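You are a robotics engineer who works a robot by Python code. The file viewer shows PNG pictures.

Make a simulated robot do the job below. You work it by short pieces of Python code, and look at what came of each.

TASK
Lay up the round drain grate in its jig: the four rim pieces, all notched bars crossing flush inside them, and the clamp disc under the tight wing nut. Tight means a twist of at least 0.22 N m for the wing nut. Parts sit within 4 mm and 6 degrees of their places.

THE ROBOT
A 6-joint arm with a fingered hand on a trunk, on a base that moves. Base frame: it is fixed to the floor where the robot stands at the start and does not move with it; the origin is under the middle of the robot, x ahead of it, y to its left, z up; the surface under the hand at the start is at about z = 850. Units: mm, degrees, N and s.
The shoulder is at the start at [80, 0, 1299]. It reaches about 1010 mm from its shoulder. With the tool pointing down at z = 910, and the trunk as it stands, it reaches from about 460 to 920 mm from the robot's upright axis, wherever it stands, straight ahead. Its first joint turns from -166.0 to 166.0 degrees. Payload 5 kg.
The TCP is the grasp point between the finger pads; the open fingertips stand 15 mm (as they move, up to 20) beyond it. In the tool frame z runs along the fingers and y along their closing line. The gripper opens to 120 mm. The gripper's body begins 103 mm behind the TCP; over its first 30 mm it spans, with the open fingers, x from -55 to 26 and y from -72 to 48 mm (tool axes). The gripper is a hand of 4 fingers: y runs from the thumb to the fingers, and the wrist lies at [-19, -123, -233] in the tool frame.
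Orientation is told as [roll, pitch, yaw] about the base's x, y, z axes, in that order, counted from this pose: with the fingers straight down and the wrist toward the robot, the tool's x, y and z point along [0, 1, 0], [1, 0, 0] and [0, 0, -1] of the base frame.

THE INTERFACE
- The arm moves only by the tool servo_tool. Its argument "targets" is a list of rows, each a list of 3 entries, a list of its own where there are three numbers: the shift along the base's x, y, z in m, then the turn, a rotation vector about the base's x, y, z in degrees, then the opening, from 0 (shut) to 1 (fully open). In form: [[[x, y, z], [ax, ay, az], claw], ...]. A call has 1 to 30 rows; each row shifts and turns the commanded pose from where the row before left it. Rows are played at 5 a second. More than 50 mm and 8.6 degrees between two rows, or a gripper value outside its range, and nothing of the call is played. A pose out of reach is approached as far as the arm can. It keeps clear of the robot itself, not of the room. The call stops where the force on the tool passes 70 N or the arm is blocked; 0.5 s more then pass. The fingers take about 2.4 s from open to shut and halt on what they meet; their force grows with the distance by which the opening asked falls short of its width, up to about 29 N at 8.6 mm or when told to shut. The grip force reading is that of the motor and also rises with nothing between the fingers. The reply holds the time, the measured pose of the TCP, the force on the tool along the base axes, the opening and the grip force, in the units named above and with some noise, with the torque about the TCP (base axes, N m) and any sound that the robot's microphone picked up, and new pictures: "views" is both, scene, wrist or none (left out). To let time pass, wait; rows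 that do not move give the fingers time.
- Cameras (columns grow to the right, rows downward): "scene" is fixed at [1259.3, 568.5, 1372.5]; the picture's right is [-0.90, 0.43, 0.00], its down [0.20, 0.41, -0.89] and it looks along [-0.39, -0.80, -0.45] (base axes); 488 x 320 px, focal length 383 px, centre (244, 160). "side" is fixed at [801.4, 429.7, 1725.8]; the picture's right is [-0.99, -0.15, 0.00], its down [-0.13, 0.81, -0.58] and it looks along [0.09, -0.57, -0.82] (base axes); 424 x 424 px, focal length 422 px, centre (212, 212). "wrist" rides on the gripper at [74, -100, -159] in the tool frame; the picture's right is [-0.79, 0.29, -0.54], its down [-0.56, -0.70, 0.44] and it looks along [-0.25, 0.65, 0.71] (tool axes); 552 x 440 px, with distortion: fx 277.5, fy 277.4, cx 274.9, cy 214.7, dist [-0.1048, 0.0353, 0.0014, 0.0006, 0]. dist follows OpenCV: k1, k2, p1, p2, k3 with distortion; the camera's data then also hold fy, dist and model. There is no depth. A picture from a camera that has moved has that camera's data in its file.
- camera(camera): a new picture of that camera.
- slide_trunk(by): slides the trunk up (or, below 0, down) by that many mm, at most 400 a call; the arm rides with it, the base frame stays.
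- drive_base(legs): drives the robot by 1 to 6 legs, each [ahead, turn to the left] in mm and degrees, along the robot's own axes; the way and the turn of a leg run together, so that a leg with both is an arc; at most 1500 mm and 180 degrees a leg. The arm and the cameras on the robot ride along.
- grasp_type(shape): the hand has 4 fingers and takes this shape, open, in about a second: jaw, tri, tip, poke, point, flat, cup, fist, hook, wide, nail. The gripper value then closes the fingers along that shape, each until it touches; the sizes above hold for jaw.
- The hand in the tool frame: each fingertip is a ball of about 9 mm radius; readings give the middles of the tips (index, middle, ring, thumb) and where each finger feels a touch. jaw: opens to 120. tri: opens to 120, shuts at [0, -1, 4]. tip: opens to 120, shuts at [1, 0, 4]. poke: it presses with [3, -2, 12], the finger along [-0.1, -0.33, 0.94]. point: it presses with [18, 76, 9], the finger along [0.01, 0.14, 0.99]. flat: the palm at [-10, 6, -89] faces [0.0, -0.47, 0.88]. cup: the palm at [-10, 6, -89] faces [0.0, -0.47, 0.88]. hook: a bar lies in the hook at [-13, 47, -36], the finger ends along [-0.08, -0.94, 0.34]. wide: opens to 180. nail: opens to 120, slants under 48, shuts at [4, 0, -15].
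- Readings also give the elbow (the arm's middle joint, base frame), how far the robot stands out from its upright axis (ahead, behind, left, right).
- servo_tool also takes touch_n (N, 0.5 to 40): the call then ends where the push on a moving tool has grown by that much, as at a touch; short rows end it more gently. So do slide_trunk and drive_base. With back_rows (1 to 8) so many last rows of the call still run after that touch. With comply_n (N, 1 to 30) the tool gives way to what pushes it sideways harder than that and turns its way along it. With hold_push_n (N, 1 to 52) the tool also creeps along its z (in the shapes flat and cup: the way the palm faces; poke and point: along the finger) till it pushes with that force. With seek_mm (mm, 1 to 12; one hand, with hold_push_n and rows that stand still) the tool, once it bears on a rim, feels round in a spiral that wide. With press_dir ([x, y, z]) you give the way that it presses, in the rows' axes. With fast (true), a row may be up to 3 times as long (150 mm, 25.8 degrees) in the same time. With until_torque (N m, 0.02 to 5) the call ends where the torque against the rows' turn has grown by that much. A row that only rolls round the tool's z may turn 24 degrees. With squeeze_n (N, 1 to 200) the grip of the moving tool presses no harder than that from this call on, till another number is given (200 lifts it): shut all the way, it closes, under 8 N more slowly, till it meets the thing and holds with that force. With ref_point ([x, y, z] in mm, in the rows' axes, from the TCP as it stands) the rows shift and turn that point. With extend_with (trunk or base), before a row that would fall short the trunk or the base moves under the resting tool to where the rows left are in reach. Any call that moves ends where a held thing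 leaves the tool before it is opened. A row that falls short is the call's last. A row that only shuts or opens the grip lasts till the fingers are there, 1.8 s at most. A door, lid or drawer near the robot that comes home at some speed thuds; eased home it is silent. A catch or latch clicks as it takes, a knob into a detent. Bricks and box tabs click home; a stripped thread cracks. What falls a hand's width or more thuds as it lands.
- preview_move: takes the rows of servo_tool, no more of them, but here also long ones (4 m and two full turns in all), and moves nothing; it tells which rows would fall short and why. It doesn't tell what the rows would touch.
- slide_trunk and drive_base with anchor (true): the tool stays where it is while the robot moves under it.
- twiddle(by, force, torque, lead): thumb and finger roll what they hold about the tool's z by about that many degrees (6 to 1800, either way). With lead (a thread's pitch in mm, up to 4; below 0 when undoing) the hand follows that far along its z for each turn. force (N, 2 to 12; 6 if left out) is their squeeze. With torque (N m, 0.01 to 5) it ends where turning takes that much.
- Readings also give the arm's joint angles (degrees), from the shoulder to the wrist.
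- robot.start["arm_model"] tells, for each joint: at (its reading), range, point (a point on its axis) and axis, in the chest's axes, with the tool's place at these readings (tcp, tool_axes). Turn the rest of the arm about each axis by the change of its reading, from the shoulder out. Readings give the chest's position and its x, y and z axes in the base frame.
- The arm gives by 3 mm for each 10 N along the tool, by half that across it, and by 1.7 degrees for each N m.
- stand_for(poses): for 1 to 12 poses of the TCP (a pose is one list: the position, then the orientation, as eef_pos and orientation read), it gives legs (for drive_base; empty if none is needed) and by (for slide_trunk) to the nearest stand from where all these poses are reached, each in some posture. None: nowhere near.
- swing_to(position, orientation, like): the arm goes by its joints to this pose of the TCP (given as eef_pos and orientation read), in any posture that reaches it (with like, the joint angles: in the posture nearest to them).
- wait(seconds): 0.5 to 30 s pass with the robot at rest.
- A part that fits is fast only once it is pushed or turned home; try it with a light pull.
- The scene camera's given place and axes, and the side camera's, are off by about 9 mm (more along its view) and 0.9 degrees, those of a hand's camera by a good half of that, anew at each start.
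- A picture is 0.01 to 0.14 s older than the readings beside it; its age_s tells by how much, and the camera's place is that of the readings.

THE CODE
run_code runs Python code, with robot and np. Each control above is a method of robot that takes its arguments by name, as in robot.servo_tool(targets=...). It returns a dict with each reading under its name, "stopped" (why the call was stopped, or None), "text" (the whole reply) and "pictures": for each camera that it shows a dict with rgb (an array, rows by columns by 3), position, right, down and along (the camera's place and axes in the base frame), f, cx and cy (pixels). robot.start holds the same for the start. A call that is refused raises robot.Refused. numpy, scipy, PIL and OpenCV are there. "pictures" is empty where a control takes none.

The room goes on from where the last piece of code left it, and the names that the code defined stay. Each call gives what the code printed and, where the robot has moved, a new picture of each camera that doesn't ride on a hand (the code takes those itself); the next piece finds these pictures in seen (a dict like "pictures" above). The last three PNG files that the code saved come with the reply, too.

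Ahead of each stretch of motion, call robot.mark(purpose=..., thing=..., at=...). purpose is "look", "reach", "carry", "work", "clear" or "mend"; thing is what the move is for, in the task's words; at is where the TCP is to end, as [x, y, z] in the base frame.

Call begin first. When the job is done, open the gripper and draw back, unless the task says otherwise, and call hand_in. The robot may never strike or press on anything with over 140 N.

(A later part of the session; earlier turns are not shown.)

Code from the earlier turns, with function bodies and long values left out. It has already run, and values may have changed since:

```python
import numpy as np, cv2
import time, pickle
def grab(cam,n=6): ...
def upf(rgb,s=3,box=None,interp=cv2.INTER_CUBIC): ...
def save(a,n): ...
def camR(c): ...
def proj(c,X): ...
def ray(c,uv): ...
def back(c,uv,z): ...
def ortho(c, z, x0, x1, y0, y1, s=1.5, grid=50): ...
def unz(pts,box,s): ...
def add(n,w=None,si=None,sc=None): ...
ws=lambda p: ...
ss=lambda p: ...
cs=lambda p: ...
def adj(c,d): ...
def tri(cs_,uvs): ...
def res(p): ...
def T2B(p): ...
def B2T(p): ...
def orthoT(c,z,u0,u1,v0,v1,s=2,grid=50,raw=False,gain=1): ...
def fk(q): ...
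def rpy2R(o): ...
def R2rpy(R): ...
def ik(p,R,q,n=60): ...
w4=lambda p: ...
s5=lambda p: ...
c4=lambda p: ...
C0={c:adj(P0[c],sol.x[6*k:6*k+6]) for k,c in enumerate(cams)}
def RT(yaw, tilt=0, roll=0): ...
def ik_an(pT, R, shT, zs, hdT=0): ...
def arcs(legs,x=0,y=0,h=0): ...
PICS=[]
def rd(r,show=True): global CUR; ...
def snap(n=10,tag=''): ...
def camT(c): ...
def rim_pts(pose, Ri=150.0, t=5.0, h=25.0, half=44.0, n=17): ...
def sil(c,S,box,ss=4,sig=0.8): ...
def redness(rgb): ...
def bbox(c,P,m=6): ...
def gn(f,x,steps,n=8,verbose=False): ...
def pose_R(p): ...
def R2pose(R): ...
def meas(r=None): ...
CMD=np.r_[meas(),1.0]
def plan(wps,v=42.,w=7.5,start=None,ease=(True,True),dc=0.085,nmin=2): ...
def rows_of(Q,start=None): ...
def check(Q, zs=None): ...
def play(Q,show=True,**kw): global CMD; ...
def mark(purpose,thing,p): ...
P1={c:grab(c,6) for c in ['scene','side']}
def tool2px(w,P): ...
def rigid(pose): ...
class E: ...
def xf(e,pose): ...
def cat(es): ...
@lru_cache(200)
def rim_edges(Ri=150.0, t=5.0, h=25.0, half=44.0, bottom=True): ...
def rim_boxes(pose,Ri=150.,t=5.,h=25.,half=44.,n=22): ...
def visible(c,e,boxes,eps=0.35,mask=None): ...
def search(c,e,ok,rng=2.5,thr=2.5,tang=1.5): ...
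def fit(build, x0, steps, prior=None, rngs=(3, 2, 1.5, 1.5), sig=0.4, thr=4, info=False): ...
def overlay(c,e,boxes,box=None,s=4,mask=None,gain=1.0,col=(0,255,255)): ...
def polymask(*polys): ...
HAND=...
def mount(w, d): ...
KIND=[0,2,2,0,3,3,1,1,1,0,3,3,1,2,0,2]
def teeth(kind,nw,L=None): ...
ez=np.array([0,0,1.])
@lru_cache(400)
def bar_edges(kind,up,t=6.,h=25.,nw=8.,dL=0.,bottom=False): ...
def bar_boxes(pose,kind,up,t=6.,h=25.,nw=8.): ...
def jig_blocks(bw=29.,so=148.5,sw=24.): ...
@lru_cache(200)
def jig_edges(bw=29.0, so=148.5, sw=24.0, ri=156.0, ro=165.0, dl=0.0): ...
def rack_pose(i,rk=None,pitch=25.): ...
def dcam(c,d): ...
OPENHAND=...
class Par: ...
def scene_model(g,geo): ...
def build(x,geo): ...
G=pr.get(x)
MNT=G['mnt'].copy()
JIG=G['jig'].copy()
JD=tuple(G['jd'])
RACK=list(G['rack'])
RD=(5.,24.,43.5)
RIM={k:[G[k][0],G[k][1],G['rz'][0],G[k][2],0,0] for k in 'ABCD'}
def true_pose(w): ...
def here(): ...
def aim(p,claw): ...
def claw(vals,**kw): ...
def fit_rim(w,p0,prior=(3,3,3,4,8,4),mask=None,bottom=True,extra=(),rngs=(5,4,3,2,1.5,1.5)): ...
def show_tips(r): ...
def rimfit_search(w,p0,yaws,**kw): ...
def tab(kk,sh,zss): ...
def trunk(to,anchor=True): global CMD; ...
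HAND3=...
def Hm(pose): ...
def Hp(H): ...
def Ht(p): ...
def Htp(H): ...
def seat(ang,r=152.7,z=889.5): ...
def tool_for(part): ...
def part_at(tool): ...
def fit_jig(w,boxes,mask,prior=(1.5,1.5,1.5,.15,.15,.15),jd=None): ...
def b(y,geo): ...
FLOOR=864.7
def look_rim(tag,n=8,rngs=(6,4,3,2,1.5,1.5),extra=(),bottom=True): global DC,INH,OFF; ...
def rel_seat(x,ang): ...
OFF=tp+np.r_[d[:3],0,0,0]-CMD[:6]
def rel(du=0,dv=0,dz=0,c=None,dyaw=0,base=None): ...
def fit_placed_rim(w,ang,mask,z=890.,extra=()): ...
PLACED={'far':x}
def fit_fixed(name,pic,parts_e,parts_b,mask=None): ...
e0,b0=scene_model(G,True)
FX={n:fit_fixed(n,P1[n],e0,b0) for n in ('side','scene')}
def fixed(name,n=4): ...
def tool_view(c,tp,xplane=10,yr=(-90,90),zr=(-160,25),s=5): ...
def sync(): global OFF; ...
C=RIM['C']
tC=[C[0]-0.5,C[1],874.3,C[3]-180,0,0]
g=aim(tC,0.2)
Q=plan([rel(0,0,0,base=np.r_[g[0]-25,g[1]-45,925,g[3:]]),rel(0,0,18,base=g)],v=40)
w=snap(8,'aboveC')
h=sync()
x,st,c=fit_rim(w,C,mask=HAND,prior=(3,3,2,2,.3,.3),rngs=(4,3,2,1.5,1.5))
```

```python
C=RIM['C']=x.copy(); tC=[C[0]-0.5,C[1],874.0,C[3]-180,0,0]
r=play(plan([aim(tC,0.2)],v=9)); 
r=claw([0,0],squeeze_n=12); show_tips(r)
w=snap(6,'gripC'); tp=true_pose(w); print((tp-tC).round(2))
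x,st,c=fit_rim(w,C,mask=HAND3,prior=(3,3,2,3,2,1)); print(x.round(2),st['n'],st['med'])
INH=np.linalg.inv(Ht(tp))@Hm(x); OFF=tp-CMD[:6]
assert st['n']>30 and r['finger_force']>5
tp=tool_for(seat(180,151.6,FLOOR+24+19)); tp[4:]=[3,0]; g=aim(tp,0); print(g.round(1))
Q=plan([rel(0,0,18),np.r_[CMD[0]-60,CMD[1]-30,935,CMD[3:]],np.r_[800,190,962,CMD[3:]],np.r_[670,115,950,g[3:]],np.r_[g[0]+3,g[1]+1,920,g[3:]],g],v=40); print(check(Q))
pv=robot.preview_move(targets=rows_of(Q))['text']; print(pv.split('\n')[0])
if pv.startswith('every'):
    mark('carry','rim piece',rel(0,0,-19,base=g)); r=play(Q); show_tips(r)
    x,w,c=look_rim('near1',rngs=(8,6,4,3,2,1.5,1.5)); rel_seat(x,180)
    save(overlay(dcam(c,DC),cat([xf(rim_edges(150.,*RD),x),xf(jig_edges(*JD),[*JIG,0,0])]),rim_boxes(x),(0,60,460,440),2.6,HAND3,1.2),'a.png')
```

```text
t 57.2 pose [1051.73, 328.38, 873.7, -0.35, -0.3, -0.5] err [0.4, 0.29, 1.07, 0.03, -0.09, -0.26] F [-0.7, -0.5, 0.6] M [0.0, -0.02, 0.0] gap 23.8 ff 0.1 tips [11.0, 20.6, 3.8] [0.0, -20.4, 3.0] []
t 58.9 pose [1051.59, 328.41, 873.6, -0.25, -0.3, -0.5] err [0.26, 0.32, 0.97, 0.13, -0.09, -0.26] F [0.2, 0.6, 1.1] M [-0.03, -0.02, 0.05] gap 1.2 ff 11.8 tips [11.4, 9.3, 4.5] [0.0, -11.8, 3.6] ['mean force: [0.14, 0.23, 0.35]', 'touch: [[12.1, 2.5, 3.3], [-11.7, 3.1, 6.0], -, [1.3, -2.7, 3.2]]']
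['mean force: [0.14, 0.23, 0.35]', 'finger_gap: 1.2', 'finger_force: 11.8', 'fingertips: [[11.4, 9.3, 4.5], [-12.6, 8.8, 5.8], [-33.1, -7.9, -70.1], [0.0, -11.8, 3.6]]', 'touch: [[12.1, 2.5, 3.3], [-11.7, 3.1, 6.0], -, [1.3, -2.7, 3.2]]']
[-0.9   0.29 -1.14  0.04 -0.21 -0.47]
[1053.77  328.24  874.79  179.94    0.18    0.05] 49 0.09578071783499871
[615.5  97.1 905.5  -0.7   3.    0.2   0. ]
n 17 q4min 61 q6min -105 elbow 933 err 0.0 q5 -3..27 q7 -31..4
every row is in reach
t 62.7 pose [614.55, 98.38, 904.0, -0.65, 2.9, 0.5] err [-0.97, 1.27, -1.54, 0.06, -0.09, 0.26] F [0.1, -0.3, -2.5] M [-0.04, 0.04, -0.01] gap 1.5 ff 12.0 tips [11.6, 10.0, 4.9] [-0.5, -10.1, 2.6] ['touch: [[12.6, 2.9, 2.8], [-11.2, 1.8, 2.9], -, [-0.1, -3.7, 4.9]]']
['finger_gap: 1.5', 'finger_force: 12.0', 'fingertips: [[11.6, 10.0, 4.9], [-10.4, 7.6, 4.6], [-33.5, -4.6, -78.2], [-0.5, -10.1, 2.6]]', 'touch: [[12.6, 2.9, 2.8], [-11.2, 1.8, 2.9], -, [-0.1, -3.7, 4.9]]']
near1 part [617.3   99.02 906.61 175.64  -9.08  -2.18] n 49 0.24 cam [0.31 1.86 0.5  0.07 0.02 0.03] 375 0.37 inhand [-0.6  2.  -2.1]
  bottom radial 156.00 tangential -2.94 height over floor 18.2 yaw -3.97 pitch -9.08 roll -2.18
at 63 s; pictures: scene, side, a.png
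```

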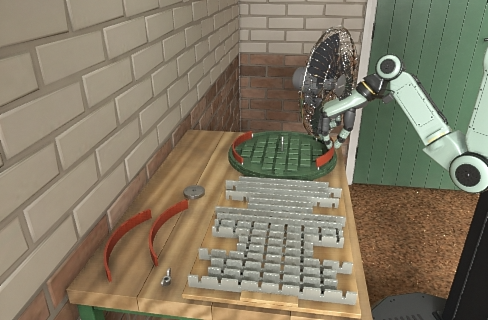

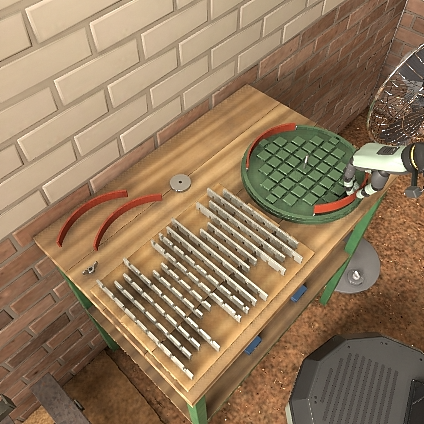

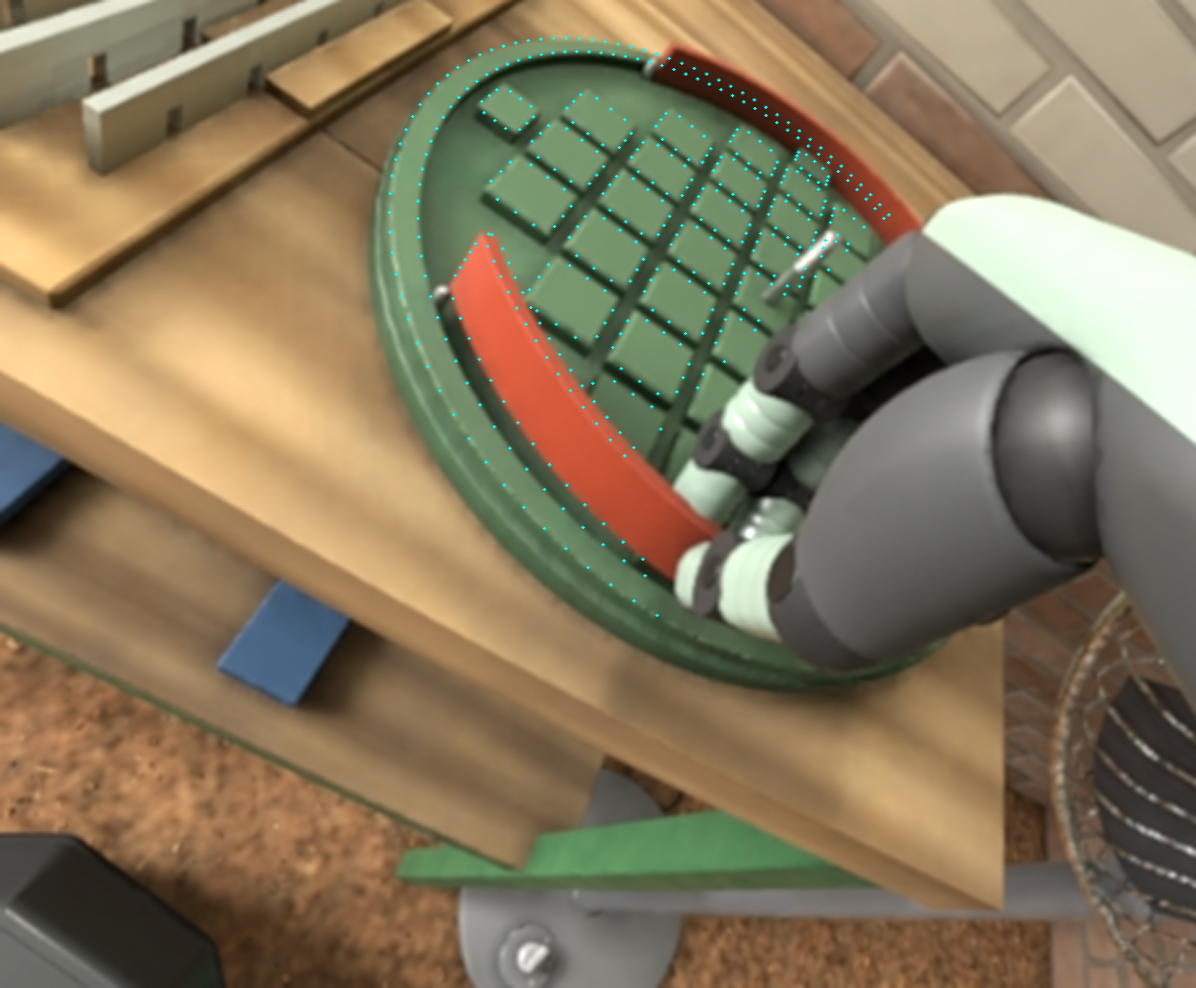

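```python
INRACK=set(range(16)); BD=(5.9,25.,6.8)
BARS={}   # placed bars: index -> pose
def static_scene(bars=True):
    es=[xf(jig_edges(*JD),[*JIG,0,0])]; bx=[]
    for p in PLACED.values(): es.append(xf(rim_edges(150.,*RD,False),p)); bx+=rim_boxes(p,150.,*RD)
    for i in INRACK:
        p=rack_pose(i); bx+=bar_boxes(p,KIND[i],i<8,*BD)
        if bars: es.append(xf(bar_edges(KIND[i],i<8,*BD,0.3),p))
    for i,p in BARS.items(): es.append(xf(bar_edges(KIND[i],i<8,*BD,0.3),p)); bx+=bar_boxes(p,KIND[i],i<8,*BD)
    return cat(es),bx
def hand_boxes(tp):
    H=Ht(tp); out=[]
    for ctr,hs in (((0,0,-5),(24,30,20)),((-10,0,-60),(42,66,42)),((-15,-20,-130),(48,72,32)),((-15,-95,-190),(55,60,55)),((74,-100,-165),(25,25,25)),((-19,-123,-240),(60,60,60))):
        out.append((H[:3,:3]@np.array(ctr,float)+H[:3,3],H[:3,:3],hs))
    pts=[B2T(CUR['elbow']),H[:3,:3]@[-19,-123,-233]+H[:3,3]]
    sh=np.r_[B2T(np.array(CUR['chest position'])+80*np.array(CUR['chest axes'][0]))]
    for a,b in ((pts[0],pts[1]),(sh,pts[0])):
        z=(b-a)/np.linalg.norm(b-a); y=np.cross(z,ez); y/=np.linalg.norm(y); out.append(((a+b)/2,np.stack([np.cross(y,z),y,z],1),(62,68,np.linalg.norm(b-a)/2+55)))
    return out
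def multi_rim(w,p0,rngs=(3,2,1.5,1.5),prior=(3,3,3,4,8,4),bottom=True,mask=None,fx=None):
    mask=HAND3 if mask is None else mask
    tp=true_pose(w); hb=hand_boxes(tp); es,bs=static_scene()
    fx=fx or [fixed('side'),fixed('scene')]; c0=mount(w,MNT)
    def b(y,geo):
        e=xf(rim_edges(150.,*RD,bottom),y[:6]); bx=rim_boxes(y[:6],150.,*RD)+bs if geo else None
        return [(dcam(c0,y[6:12]),cat([e,es]),bx,mask)]+[(dcam(c,np.r_[y[12+3*k:15+3*k],0,0,0]),cat([e,es]),bx+hb if geo else None,None) for k,c in enumerate(fx)]
    y,st=fit(b,np.r_[p0,np.zeros(12)],0.02,list(prior)+[1.5,1.5,0.8,.08,.08,.08]+[0.7]*6,rngs=rngs,thr=3.5)
    return y,st,b(y,True),fx
y,st,vw,fx=multi_rim(w,x); print(y.round(2),st['sd'][:6].round(2),st['med']); rel_seat(y[:6],180)
ims=[overlay(vw[1][0],vw[1][1],vw[1][2],(290,160,390,235),7),overlay(vw[2][0],vw[2][1],vw[2][2],(280,115,380,190),7)]
save(np.hstack(ims),'a.png')
save(overlay(vw[0][0],vw[0][1],vw[0][2],(150,130,300,310),6,HAND3,1.1),'b.png')
```

```text
[618.42 100.74 905.81 174.48 -10.56  -1.77   0.47   1.84   0.48   0.12   0.01  -0.01   0.03  -0.08  -0.13   0.03  -0.18  -0.25] [0.54 0.43 0.89 0.44 0.44 0.5 ] 0.21346237085980757
  bottom radial 155.49 tangential -4.62 height over floor 17.5 yaw -5.12 pitch -10.56 roll -1.77
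at 63 s; pictures: a.png, b.png
```

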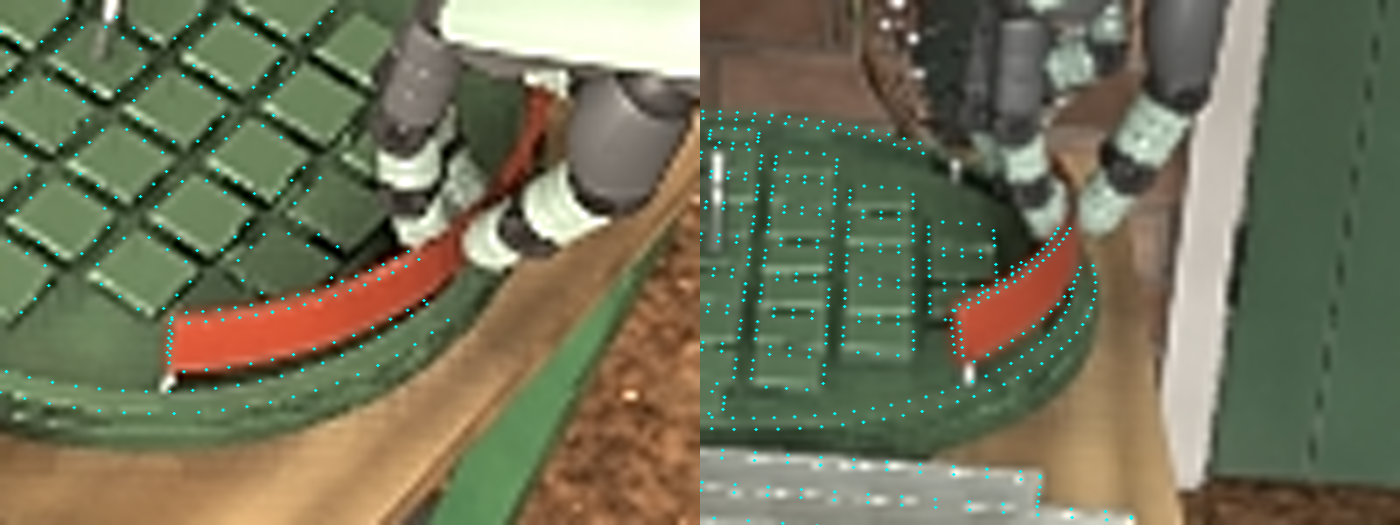

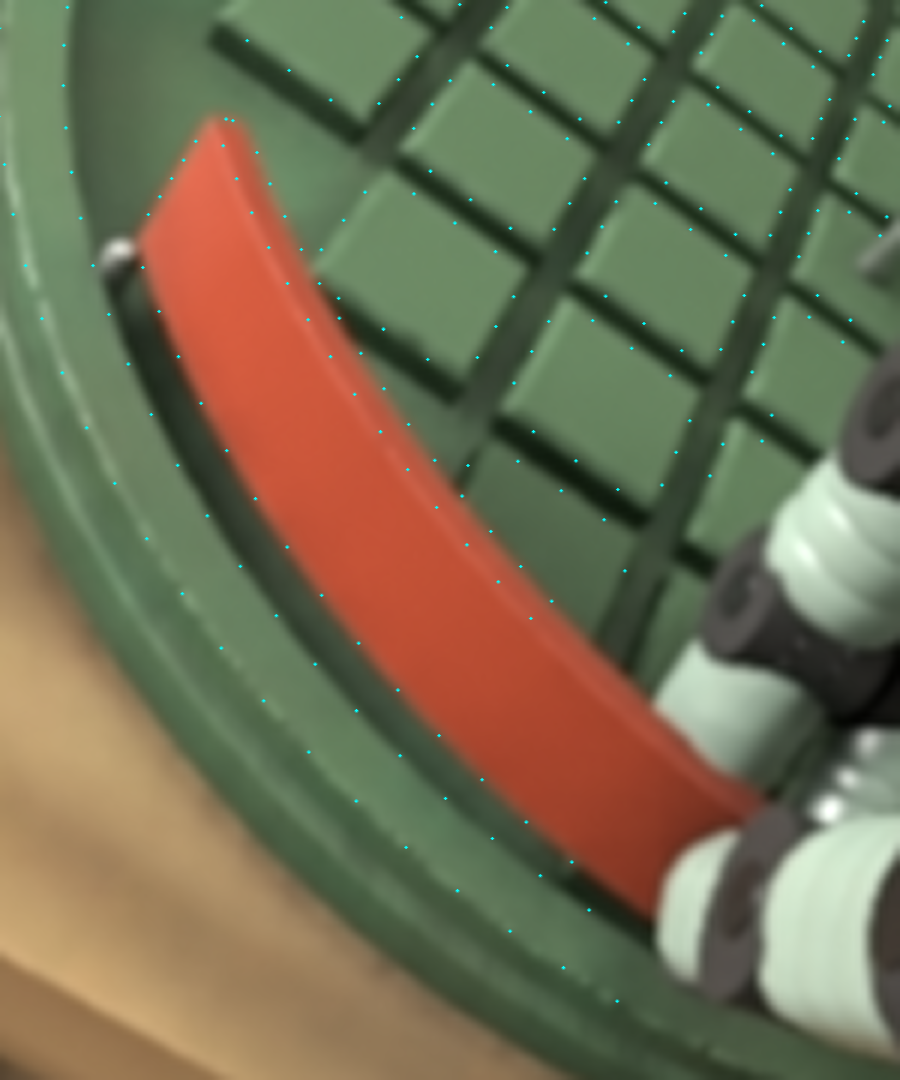

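```python
PICS[-1]['rim']=y[:6].copy()
byt={q['tag']:q for q in PICS}
for t_,parts in (('start','ABCD'),('up','ABCD'),('driven','ABCD'),('aboveD2','ABCD'),('tri','ABC'),('overFar','ABC'),('far2','ABC'),('far_done','ABCF'),('aboveC','ABCF'),('near1','ABF')):
    byt[t_]['parts']=parts; byt[t_]['rack']=set(range(16))
byt['tri']['mask']=OPENHAND; byt['tri']['rim']=np.array([1027.68,38.97,874.9,21.78,0,0]); byt['overFar']['rim']=np.array([919.76,97.57,906.71,-0.37,-4.99,-0.98])
RIM0={k:np.array([G[k][0],G[k][1],G['rz'][0],G[k][2],0,0]) for k in 'ABCD'}; RIM0['F']=PLACED['far'].copy()
def calib(use,rngs=(2.5,2,1.5,1.5),cp=(.5,.5,.5,.08,.08,.08)):
    pr=Par(); pr.add('mnt',MNT,[4,4,4,.5,.5,.5]); pr.add('jig',JIG,[5,5,5,1]); pr.add('jd',JD,2); pr.add('rack',RACK,[5,5,5,1])
    ks=sorted(set(''.join(q['parts'] for q in use)))
    for k in ks: pr.add(k,RIM0[k][:4],[5,5,5,2])
    nG=len(pr.x); x=np.array(pr.x); xp=x.copy(); dc=np.zeros((len(use),6)); W0=1/np.array(pr.p)**2; Wc=1/np.array(cp)**2
    def model(g,q,geo):
        es=[xf(jig_edges(*g['jd']),[*g['jig'],0,0])]; bx=[]
        for i in q['rack']:
            p=rack_pose(i,g['rack']); es.append(xf(bar_edges(KIND[i],i<8,*BD,0.3),p))
            if geo: bx+=bar_boxes(p,KIND[i],i<8,*BD)
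        for k in q['parts']:
            p=[*g[k],0,0]; es.append(xf(rim_edges(150.,*RD,k in 'ABCD'),p))
            if geo: bx+=rim_boxes(p,150.,*RD)
        if geo and 'rim' in q: bx+=rim_boxes(q['rim'],148.,9,26,45)
        if geo: bx+=q.get('occ',[])
        return cat(es),bx
    for rng in rngs:
        g=pr.get(x); Js=[];rs=[]
        for i,q in enumerate(use):
            if 'lin' not in q: q['lin']=np.asarray(q['rgb'],np.float32)
            e,bx=model(g,q,True); c=dcam(mount(q,g['mnt']),dc[i]); c['lin']=q['lin']
            ok,_=visible(c,e,bx,mask=q['mask']); m=search(c,e,ok,rng,4)
            def f(xx,d,e=None):
                gg=pr.get(xx); e=e or model(gg,q,False)[0]; return ((proj(dcam(mount(q,gg['mnt']),d),e['P'][m[0]])-m[1])*m[2]).sum(1)
            r=f(x,dc[i],e); J=np.zeros((len(r),nG+6*len(use)))
            for j in range(nG): J[:,j]=(f(x+np.eye(nG)[j]*.02,dc[i],e if j<6 else None)-r)/.02
            for j in range(6): J[:,nG+6*i+j]=(f(x,dc[i]+np.eye(6)[j]*.02,e)-r)/.02
            sc=np.sqrt(min(1,300/len(r))); Js.append(J*sc); rs.append((r,sc))
        J=np.vstack(Js); r=np.concatenate([a*b for a,b in rs]); sc=np.concatenate([np.full(len(a),b) for a,b in rs]); W=np.r_[W0,np.tile(Wc,len(use))]; z=np.r_[x-xp,dc.ravel()]; d=np.zeros(len(W))
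        for it in range(6):
            rr=(r+J@d)/sc; wt=1/(1+(rr/max(.4,rng/3))**2); H=(J*wt[:,None]).T@J+np.diag(W); d=-np.linalg.solve(H,(J*wt[:,None]).T@r+W*z)
        x=x+d[:nG]; dc=dc+d[nG:].reshape(-1,6)
    sd=np.sqrt(np.diag(np.linalg.inv(H)))[:nG]*.5; pr.show(x,dict(sd=sd,n=len(r),med=np.median(np.abs(rr))))
    for q,d in zip(use,dc): print('%-10s'%q['tag'],d.round(2))
    return pr.get(x)
t=time.time(); G2=calib([q for q in PICS if 'parts' in q]); print(time.time()-t)
```

```text
mnt [-1.32  2.25 -4.15 -0.14 -0.29  0.12] +- [0.63 0.57 0.68 0.03 0.03 0.03]
jig [768.01  96.38 870.31  -0.13] +- [0.48 0.46 0.83 0.04]
jd [ 28.74 147.94  23.33 155.31 164.42   1.58] +- [0.04 0.11 0.16 0.07 0.07 0.14]
rack [754.24 678.36 885.12  -0.14] +- [0.58 0.45 0.84 0.04]
A [1097.04  573.64  874.56   -0.4 ] +- [0.73 0.59 1.   0.12]
B [1023.54  520.5   874.45   -0.95] +- [0.59 0.53 0.94 0.11]
C [1052.55  329.04  875.2   180.  ] +- [0.56 0.51 0.85 0.07]
D [1027.4    39.44  874.7     2.23] +- [0.49 0.5  0.86 0.07]
F [920.49  95.74 888.28   0.34] +- [0.49 0.48 0.85 0.07]
n 7212 median px 0.175
start      [-0.01 -0.24 -0.15 -0.04  0.01 -0.06]
up         [ 0.   -0.02 -0.03 -0.03 -0.02 -0.  ]
driven     [ 0.41 -0.11  0.02 -0.01 -0.09 -0.06]
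aboveD2    [-0.02  0.59 -0.35  0.03  0.02 -0.01]
tri        [-0.84  0.    0.16  0.02  0.06  0.  ]
overFar    [ 0.32 -0.85 -0.14 -0.05 -0.01  0.  ]
far2       [-0.27 -0.46  0.52  0.01 -0.01 -0.07]
far_done   [ 0.45  0.34 -0.44  0.    0.02  0.14]
aboveC     [ 0.13  0.36  0.21  0.02 -0.    0.04]
near1      [-0.02  0.33  0.21  0.06 -0.03  0.02]
2.4399826526641846
at 63 s; pictures: none, as the robot has not moved
```

```python
def adopt(G2):
    global MNT,JIG,JD,RACK,FLOOR,FX
    sh=np.r_[G2['jig'][:3]-JIG[:3],G2['jig'][3]-JIG[3],0,0]
    MNT=G2['mnt'].copy(); JIG=G2['jig'].copy(); JD=tuple(G2['jd']); RACK=list(G2['rack']); FLOOR=JIG[2]-6.0
    for k in RIM0:
        if k in G2: RIM0[k][:4]=G2[k]
    for k,n in (('F','far'),('N','near'),('R','right'),('L','left')):
        if k in G2: PLACED[n]=RIM0[k].copy()
    es=[xf(jig_edges(*JD),[*JIG,0,0])]; bx=[]
    for i in range(16): p=rack_pose(i); es.append(xf(bar_edges(KIND[i],i<8,*BD,0.3),p)); bx+=bar_boxes(p,KIND[i],i<8,*BD)
    for k in 'ABCD': es.append(xf(rim_edges(150.,*RD),RIM0[k])); bx+=rim_boxes(RIM0[k])
    for n in FX:
        c0=FX[n]; d,st=fit(lambda d,geo:[(dcam(c0,d),cat(es),bx,None)],np.zeros(6),0.02,[8,8,8,.6,.6,.6],rngs=(2,1.5,1.25,1,1),thr=4); FX[n]=dcam(c0,d); print(n,d.round(2),st['med'])
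adopt(G2)
def hand_boxes(tp):
    H=Ht(tp); out=[]
    for ctr,hs in (((0,0,-3),(21,22,17)),((0,33,-55),(24,26,42)),((0,-33,-60),(16,24,45)),((-30,15,-75),(14,35,25)),((-15,-15,-130),(46,66,28)),((-15,-95,-190),(50,55,50)),((74,-100,-165),(22,22,22)),((-19,-123,-240),(55,55,55))):
        out.append((H[:3,:3]@np.array(ctr,float)+H[:3,3],H[:3,:3],hs))
    pts=[B2T(CUR['elbow']),H[:3,:3]@[-19,-123,-233]+H[:3,3]]
    sh=np.r_[B2T(np.array(CUR['chest position'])+80*np.array(CUR['chest axes'][0]))]
    for a,b in ((pts[0],pts[1]),(sh,pts[0])):
        z=(b-a)/np.linalg.norm(b-a); y=np.cross(z,ez); y/=np.linalg.norm(y); out.append(((a+b)/2,np.stack([np.cross(y,z),y,z],1),(62,68,np.linalg.norm(b-a)/2+55)))
    return out
def look_rim2(tag,ang,w=None,p0=None,rngs=(3,2,1.5,1.5),bottom=True):
    global INH,OFF,VW
    w=w or snap(8,tag); w['mask']=HAND3; tp=true_pose(w)
    y,st,VW,fx=multi_rim(w,part_at(tp) if p0 is None else p0,rngs=rngs,bottom=bottom)
    x=y[:6]; w['rim']=x.copy(); tp[:3]+=y[6:9]; INH=np.linalg.inv(Ht(tp))@Hm(x); OFF=tp-CMD[:6]
    print(tag,'part',x.round(2),'sd',st['sd'][:6].round(2),'cam',y[6:12].round(2),'inhand',INH[:3,3].round(1)); return x,rel_seat(x,ang)
x,e=look_rim2('near1',180,w=PICS[-1],p0=y[:6]+[-1.7,0,-.3,0,0,0])
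g=aim(tool_for(seat(180,151.5,FLOOR+24+13)),0); print(g.round(2),check([g]))
r=play(plan([g],v=6,w=4,nmin=3))
x,e=look_rim2('near2',180)
vw=VW; save(np.hstack([overlay(vw[1][0],vw[1][1],vw[1][2],(290,160,390,235),6),overlay(vw[0][0],vw[0][1],vw[0][2],(130,130,330,280),3,HAND3,1.1)]),'a.png')
```

```text
side [-3.37 -0.58 -0.06 -0.01  0.04  0.18] 0.16598807738489638
scene [-5.01  0.04 -0.05  0.02 -0.    0.17] 0.18688439302972362
near1 part [617.03 100.37 905.11 174.69 -10.81  -1.91] sd [0.28 0.29 0.51 0.24 0.43 0.32] cam [ 0.01  0.53  0.48  0.08 -0.01 -0.03] inhand [ 2.   1.9 -0.6]
  bottom radial 155.39 tangential -4.84 height over floor 17.2 yaw -5.18 pitch -10.81 roll -1.91
[615.35  93.28 901.51   5.06  13.6   -2.62   0.  ] n 1 q4min 137 q6min -90 elbow 936 err 0.0 q5 39..39 q7 -45..-45
t 64.4 pose [613.93, 93.61, 901.8, 5.35, 13.6, -2.7] err [-1.42, 0.33, 0.29, 0.29, 0.0, -0.08] F [-0.5, 0.4, -1.4] M [0.0, 0.01, 0.01] gap 0.4 ff 12.4 tips [11.6, 9.5, 4.6] [-0.6, -11.4, 4.5] ['touch: [[11.6, 3.5, 4.4], [-11.7, 2.1, 2.9], -, [-0.2, -2.8, 5.2]]']
near2 part [615.62  96.07 899.86 179.13   2.76   3.35] sd [0.43 0.36 0.52 0.31 0.4  0.33] cam [-0.65  0.18 -0.21  0.04  0.14  0.03] inhand [1.8 1.6 0.6]
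  bottom radial 151.25 tangential 2.08 height over floor 11.6 yaw -0.74 pitch 2.76 roll 3.35
at 64 s; pictures: scene, side, a.png
```

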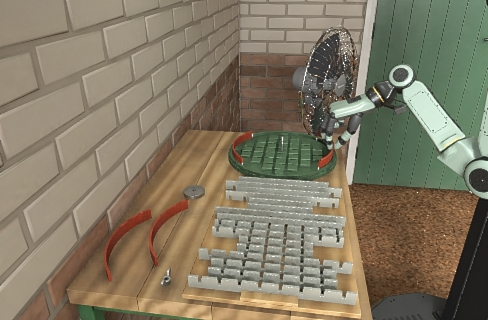

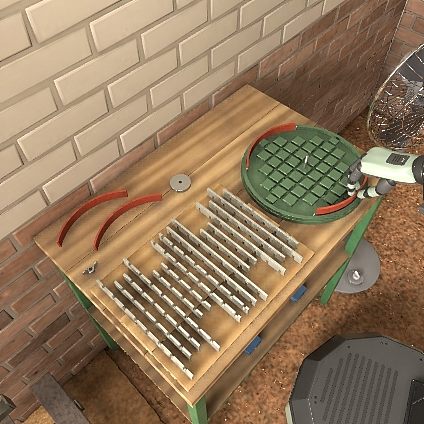

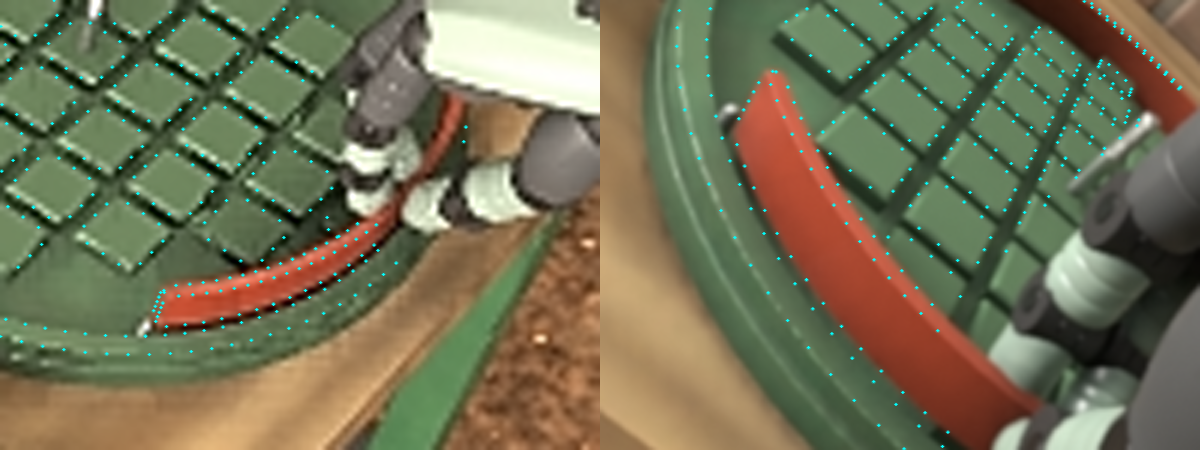

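```python
def outline(c,pose,box,s):
    im=np.ascontiguousarray(upf(c['rgb']*1.15,s,box)); e=xf(rim_edges(150.,*RD),pose); ok,_=visible(c,e,rim_boxes(pose,150.,*RD))
    for p in (proj(c,e['P'][ok])-box[:2]+0.5)*s-0.5: cv2.circle(im,(int(p[0]),int(p[1])),1,(0,255,255),-1)
    return im
x1=PICS[-2]['rim']; xpred=Hp(Ht(true_pose(PICS[-1]))@np.linalg.inv(Ht(true_pose(PICS[-2])))@Hm(x1)); print(xpred.round(2))
save(np.hstack([outline(VW[1][0],x,(305,165,380,225),9),outline(VW[1][0],xpred,(305,165,380,225),9)]),'a.png')
save(np.hstack([outline(VW[2][0],x,(300,125,350,180),12),outline(VW[2][0],xpred,(300,125,350,180),12)]),'b.png')
save(np.hstack([outline(VW[0][0],x,(150,130,400,380),2.7),outline(VW[0][0],xpred,(150,130,400,380),2.7)]),'c.png')
```

```text
[616.13  96.74 901.76 180.     0.22   0.36]
at 64 s; pictures: a.png, b.png, c.png
```

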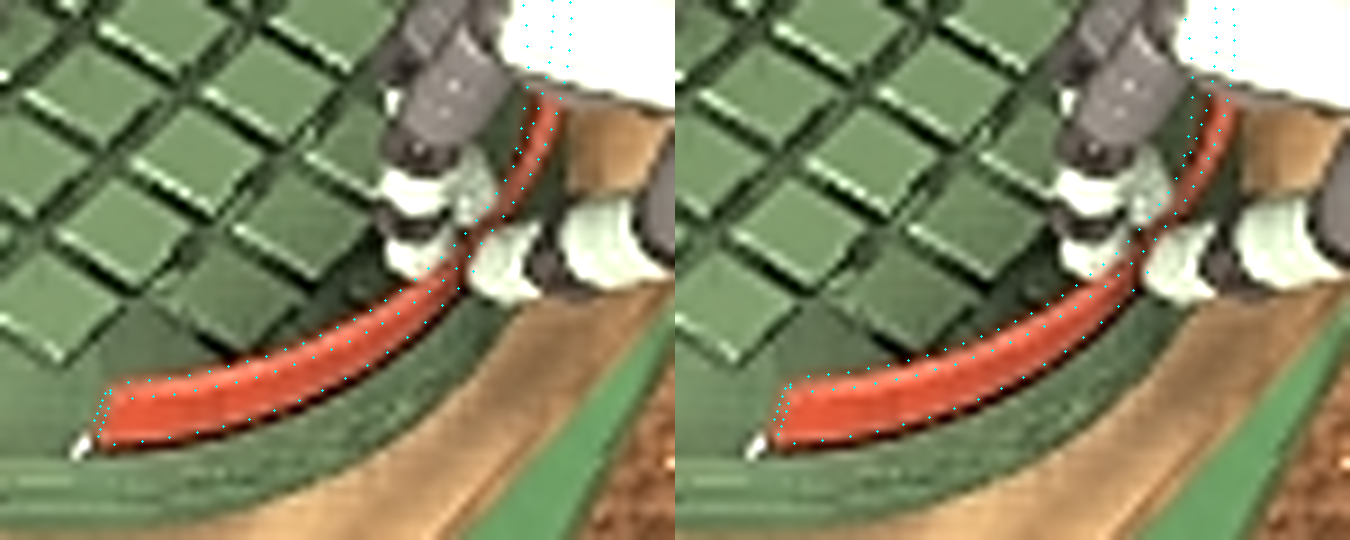

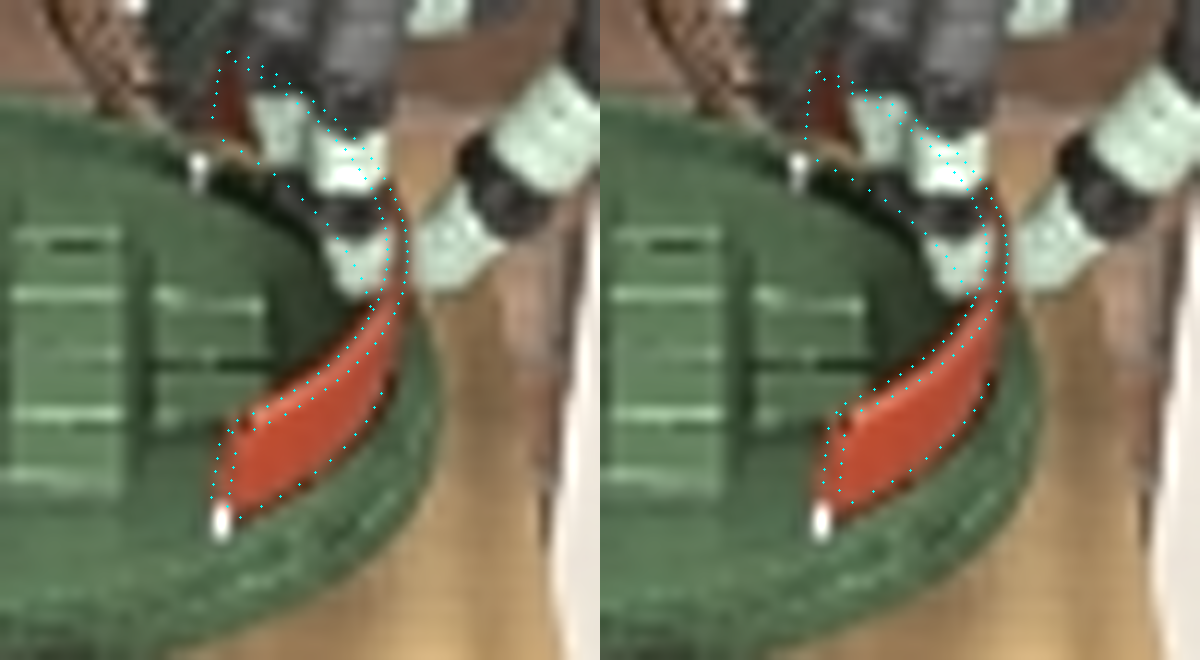

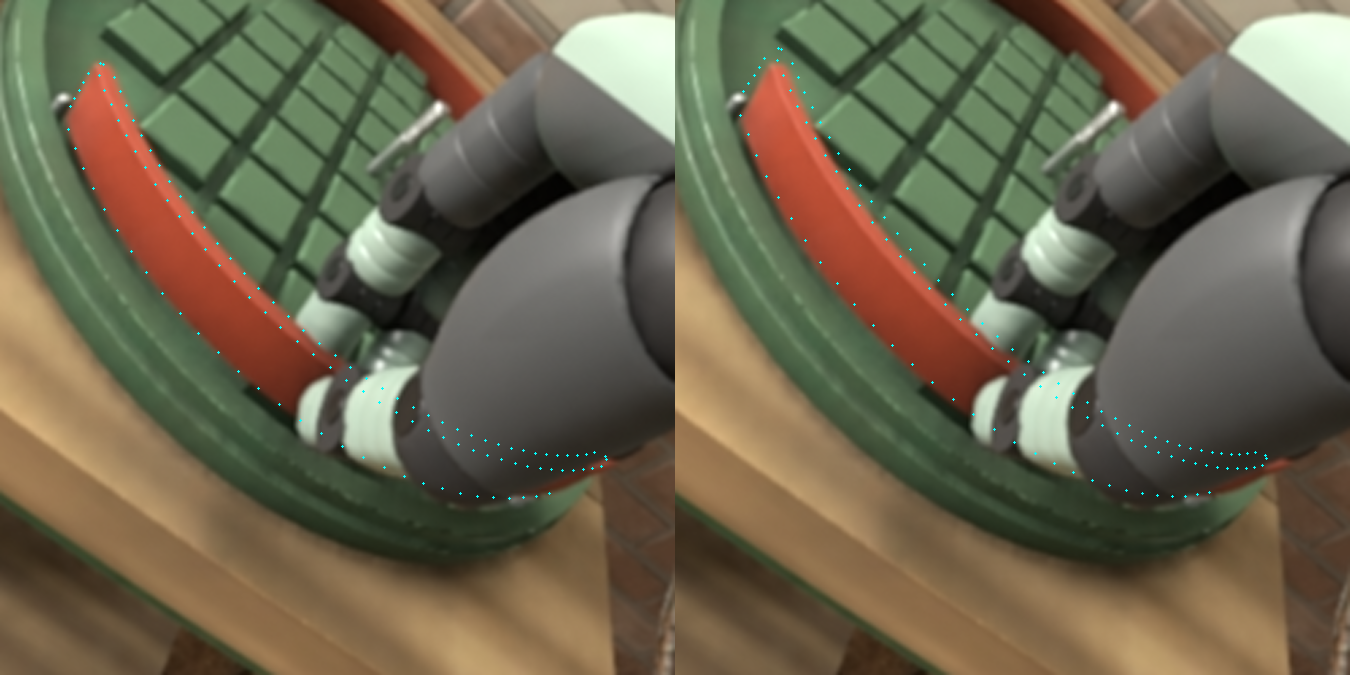

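```python
g1=aim(tool_for(seat(180,151.4,FLOOR+24+10)),0); g2=aim(tool_for(seat(180,151.7,FLOOR+24-2.5)),0); print(g1.round(2),CMD.round(2))
r=play(np.vstack([plan([g1],v=3,w=2,nmin=2,ease=(False,False)),plan([g2],start=g1,v=2.5,nmin=3,ease=(False,True))]),touch_n=4)
x,e=look_rim2('near3',180,bottom=False,rngs=(5,4,3,2,1.5,1.5))
save(np.hstack([outline(VW[1][0],x,(305,165,380,225),8),outline(VW[0][0],x,(130,130,400,370),2)]),'a.png')
```

```text
[616.37  93.9  899.91   5.08  11.19   1.09   0.  ] [615.35  93.28 901.51   5.06  13.6   -2.62   0.  ]
t 66.4 pose [616.42, 93.85, 896.3, 5.55, 11.1, 0.9] err [0.35, -0.05, 8.89, 0.48, -0.09, -0.19] F [0.6, 0.9, -0.5] M [-0.02, 0.02, -0.02] gap 0.5 ff 11.9 tips [11.6, 9.5, 4.6] [-0.8, -11.4, 4.2] ['touch: [[12.7, 3.6, 4.1], [-11.6, 0.9, 2.8], -, [-0.7, -3.2, 5.1]]', "stopped in row 7: the force on the tool changed by as much as was asked; the commanded pose now lies on the row's line, as far along as the tool got"]
near3 part [ 616.88   95.79  896.82 -180.5     4.19    1.29] sd [0.4  0.32 0.57 0.31 1.28 0.62] cam [ 0.15  0.15 -0.54  0.01  0.02 -0.06] inhand [ 1.2  1.2 -0.8]
  bottom radial 149.38 tangential 1.49 height over floor 8.6 yaw -0.36 pitch 4.19 roll 1.29
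at 66 s; pictures: scene, side, a.png
```

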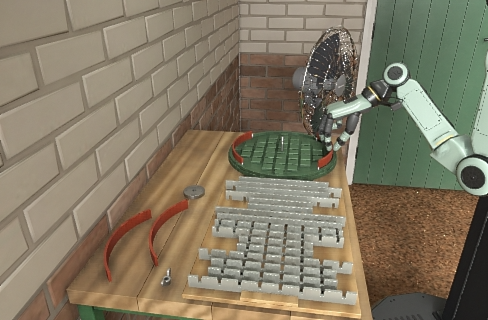

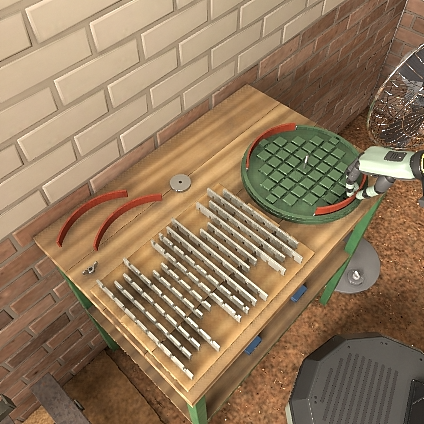

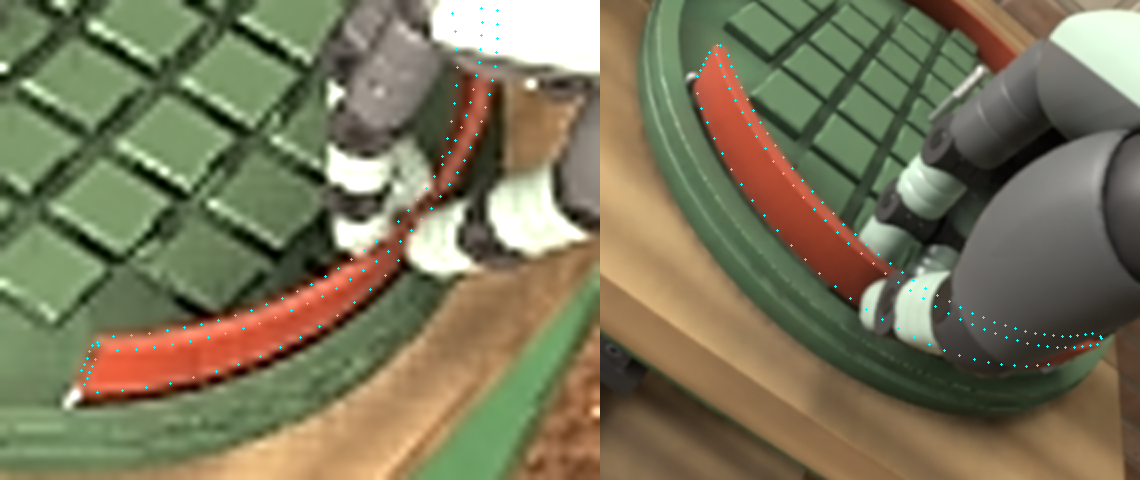

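```python
w=PICS[-1]
x,e=look_rim2('near3',180,w=w,p0=x+[0,0,0,0,-2,-1],bottom=True,rngs=(4,3,2,1.5,1.5))
save(np.hstack([upf(w['rgb']*1.3,6,(150,130,300,310)),outline(VW[0][0],x,(150,130,300,310),6)]),'a.png')
save(np.hstack([outline(VW[1][0],x,(305,165,380,225),11),outline(VW[2][0],x,(300,125,350,180),12)]),'b.png')
```

```text
near3 part [ 616.8    95.79  896.32 -180.64    1.97    0.28] sd [0.36 0.32 0.49 0.26 0.39 0.31] cam [ 0.21  0.12 -0.52  0.01  0.03 -0.05] inhand [ 1.2  1.  -0.3]
  bottom radial 150.38 tangential 1.07 height over floor 8.0 yaw -0.50 pitch 1.97 roll 0.28
at 66 s; pictures: a.png, b.png
```

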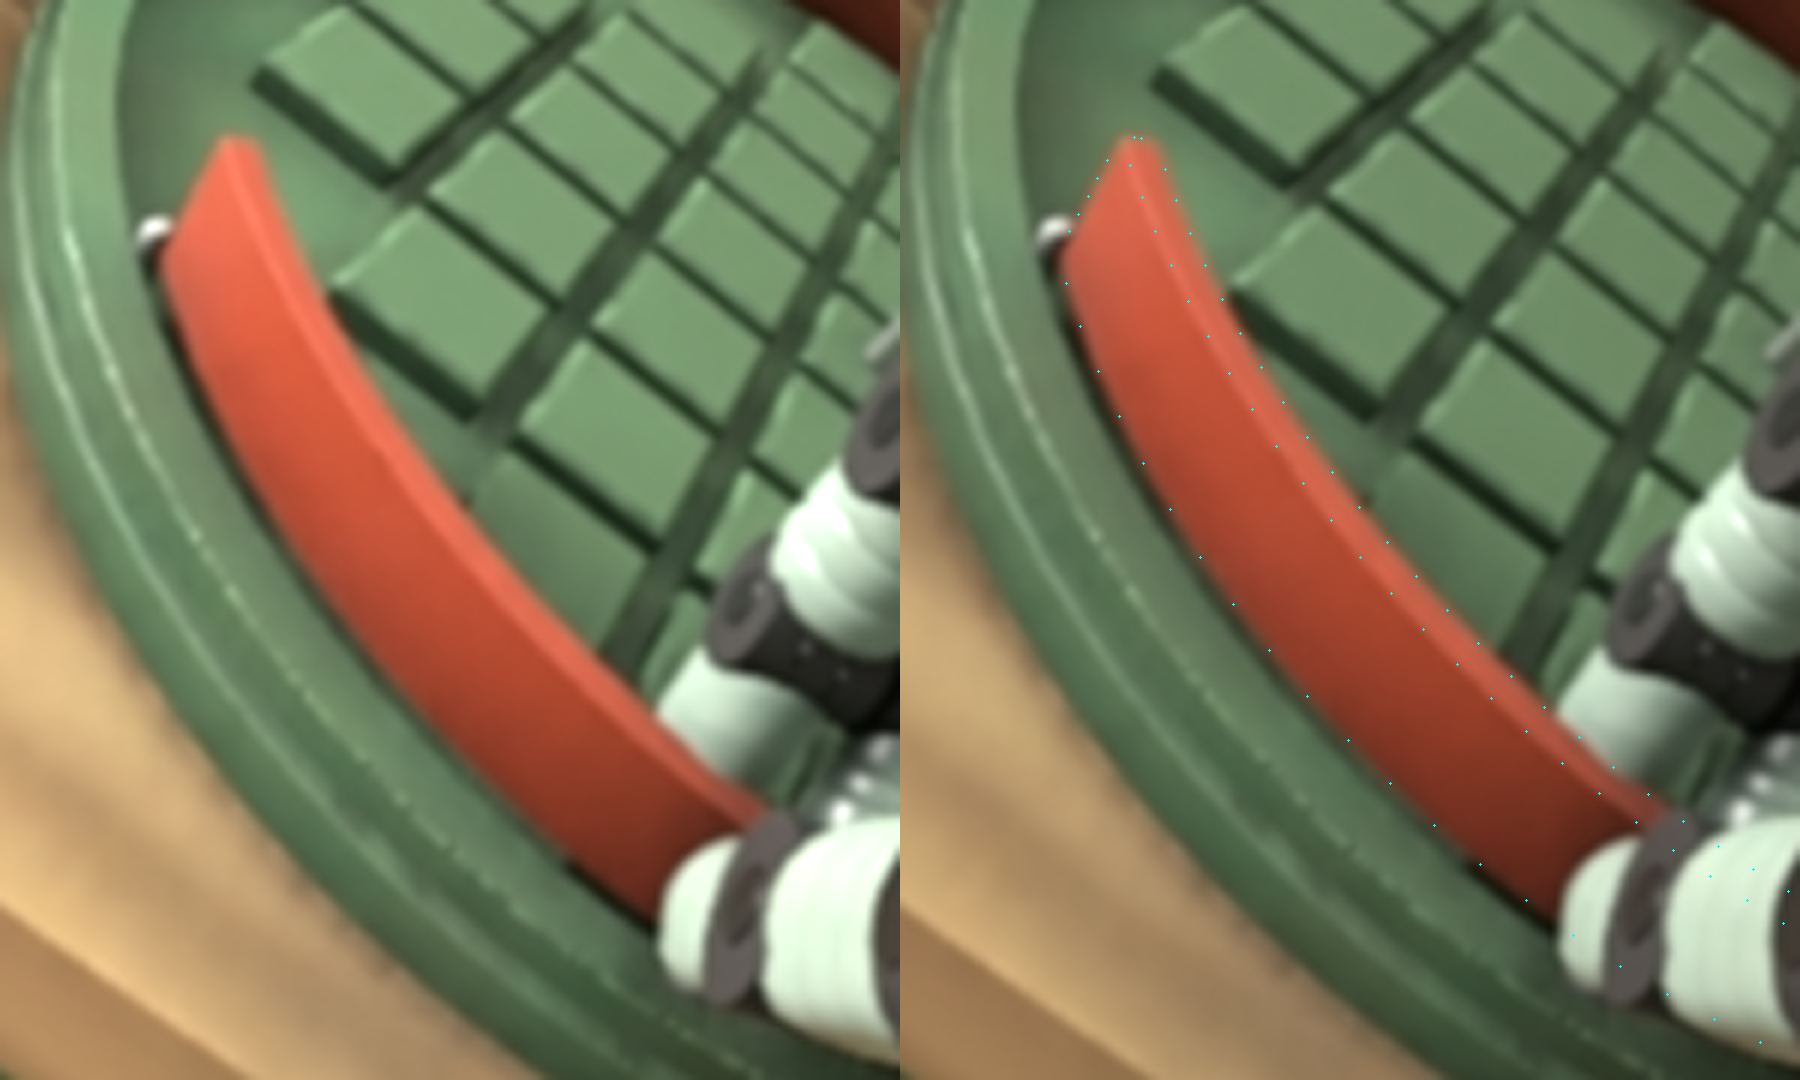

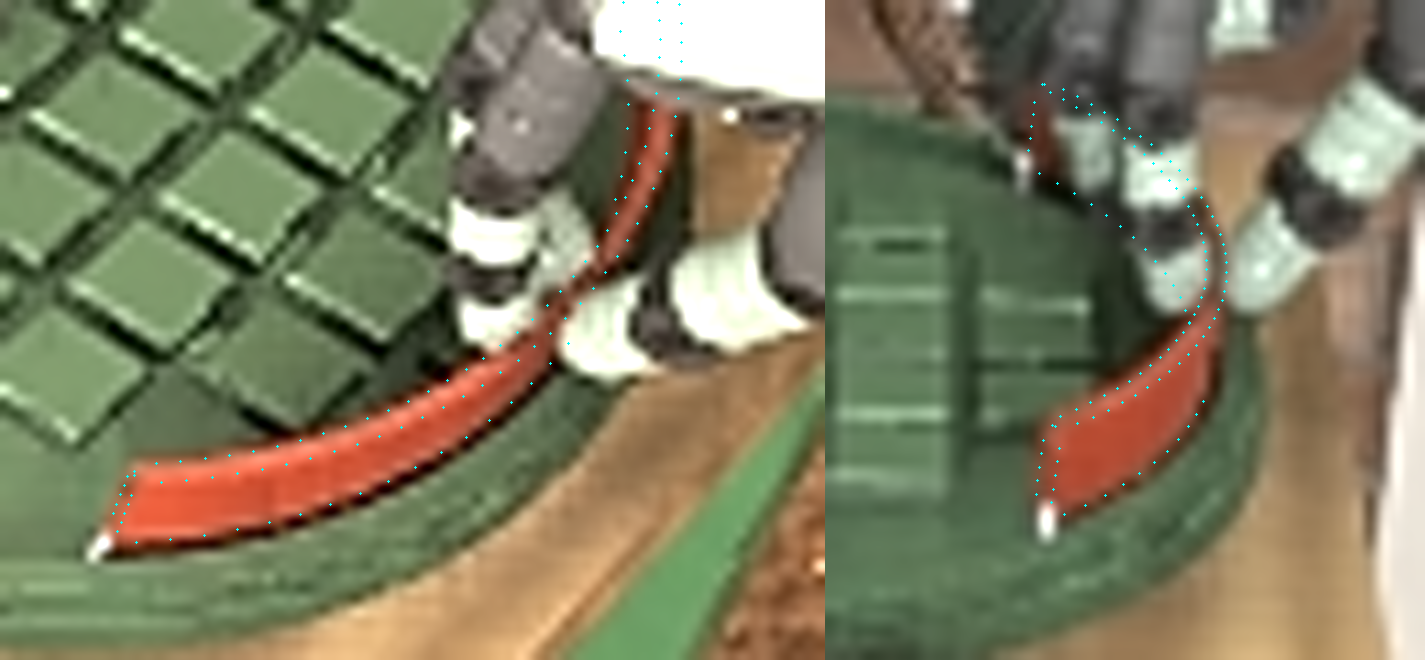

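```python
g1=aim(tool_for(seat(180,151.5,FLOOR+24+8.3)),0); g2=aim(tool_for(seat(180,151.7,FLOOR+24-2.5)),0); print(g1.round(2),CMD.round(2))
r=play(np.vstack([plan([g1],v=3,w=2,nmin=2,ease=(False,False)),plan([g2],start=g1,v=2.2,nmin=3,ease=(False,True))]),touch_n=4)
x,e=look_rim2('near4',180,bottom=False,rngs=(4,3,2,1.5,1.5))
save(np.hstack([outline(VW[1][0],x,(305,165,380,225),8),outline(VW[0][0],x,(130,130,400,370),2)]),'a.png')
```

```text
[616.12  94.79 896.61   5.97   9.17   1.4    0.  ] [616.42  93.85 896.3    5.55  11.1    0.9    0.  ]
t 67.9 pose [615.75, 94.84, 896.7, 5.75, 9.2, 1.7] err [-0.17, 0.05, 10.89, -0.22, 0.03, 0.3] F [0.2, 0.9, -2.1] M [0.05, 0.02, -0.01] gap 1.7 ff 11.6 tips [11.6, 9.5, 4.6] [-1.2, -10.7, 3.5] ['touch: [[11.9, 2.8, 4.2], [-12.2, 0.6, 3.2], -, [-1.9, -4.3, 4.3]]', "stopped in row 5: the force on the tool changed by as much as was asked; the commanded pose now lies on the row's line, as far along as the tool got"]
near4 part [616.42  96.48 896.86 180.1    2.59   0.97] sd [0.34 0.32 0.55 0.29 1.28 0.61] cam [-0.18  0.88  0.01  0.05  0.05  0.  ] inhand [ 1.6  1.1 -1.4]
  bottom radial 150.50 tangential 0.65 height over floor 8.6 yaw 0.23 pitch 2.59 roll 0.97
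at 68 s; pictures: scene, side, a.png
```

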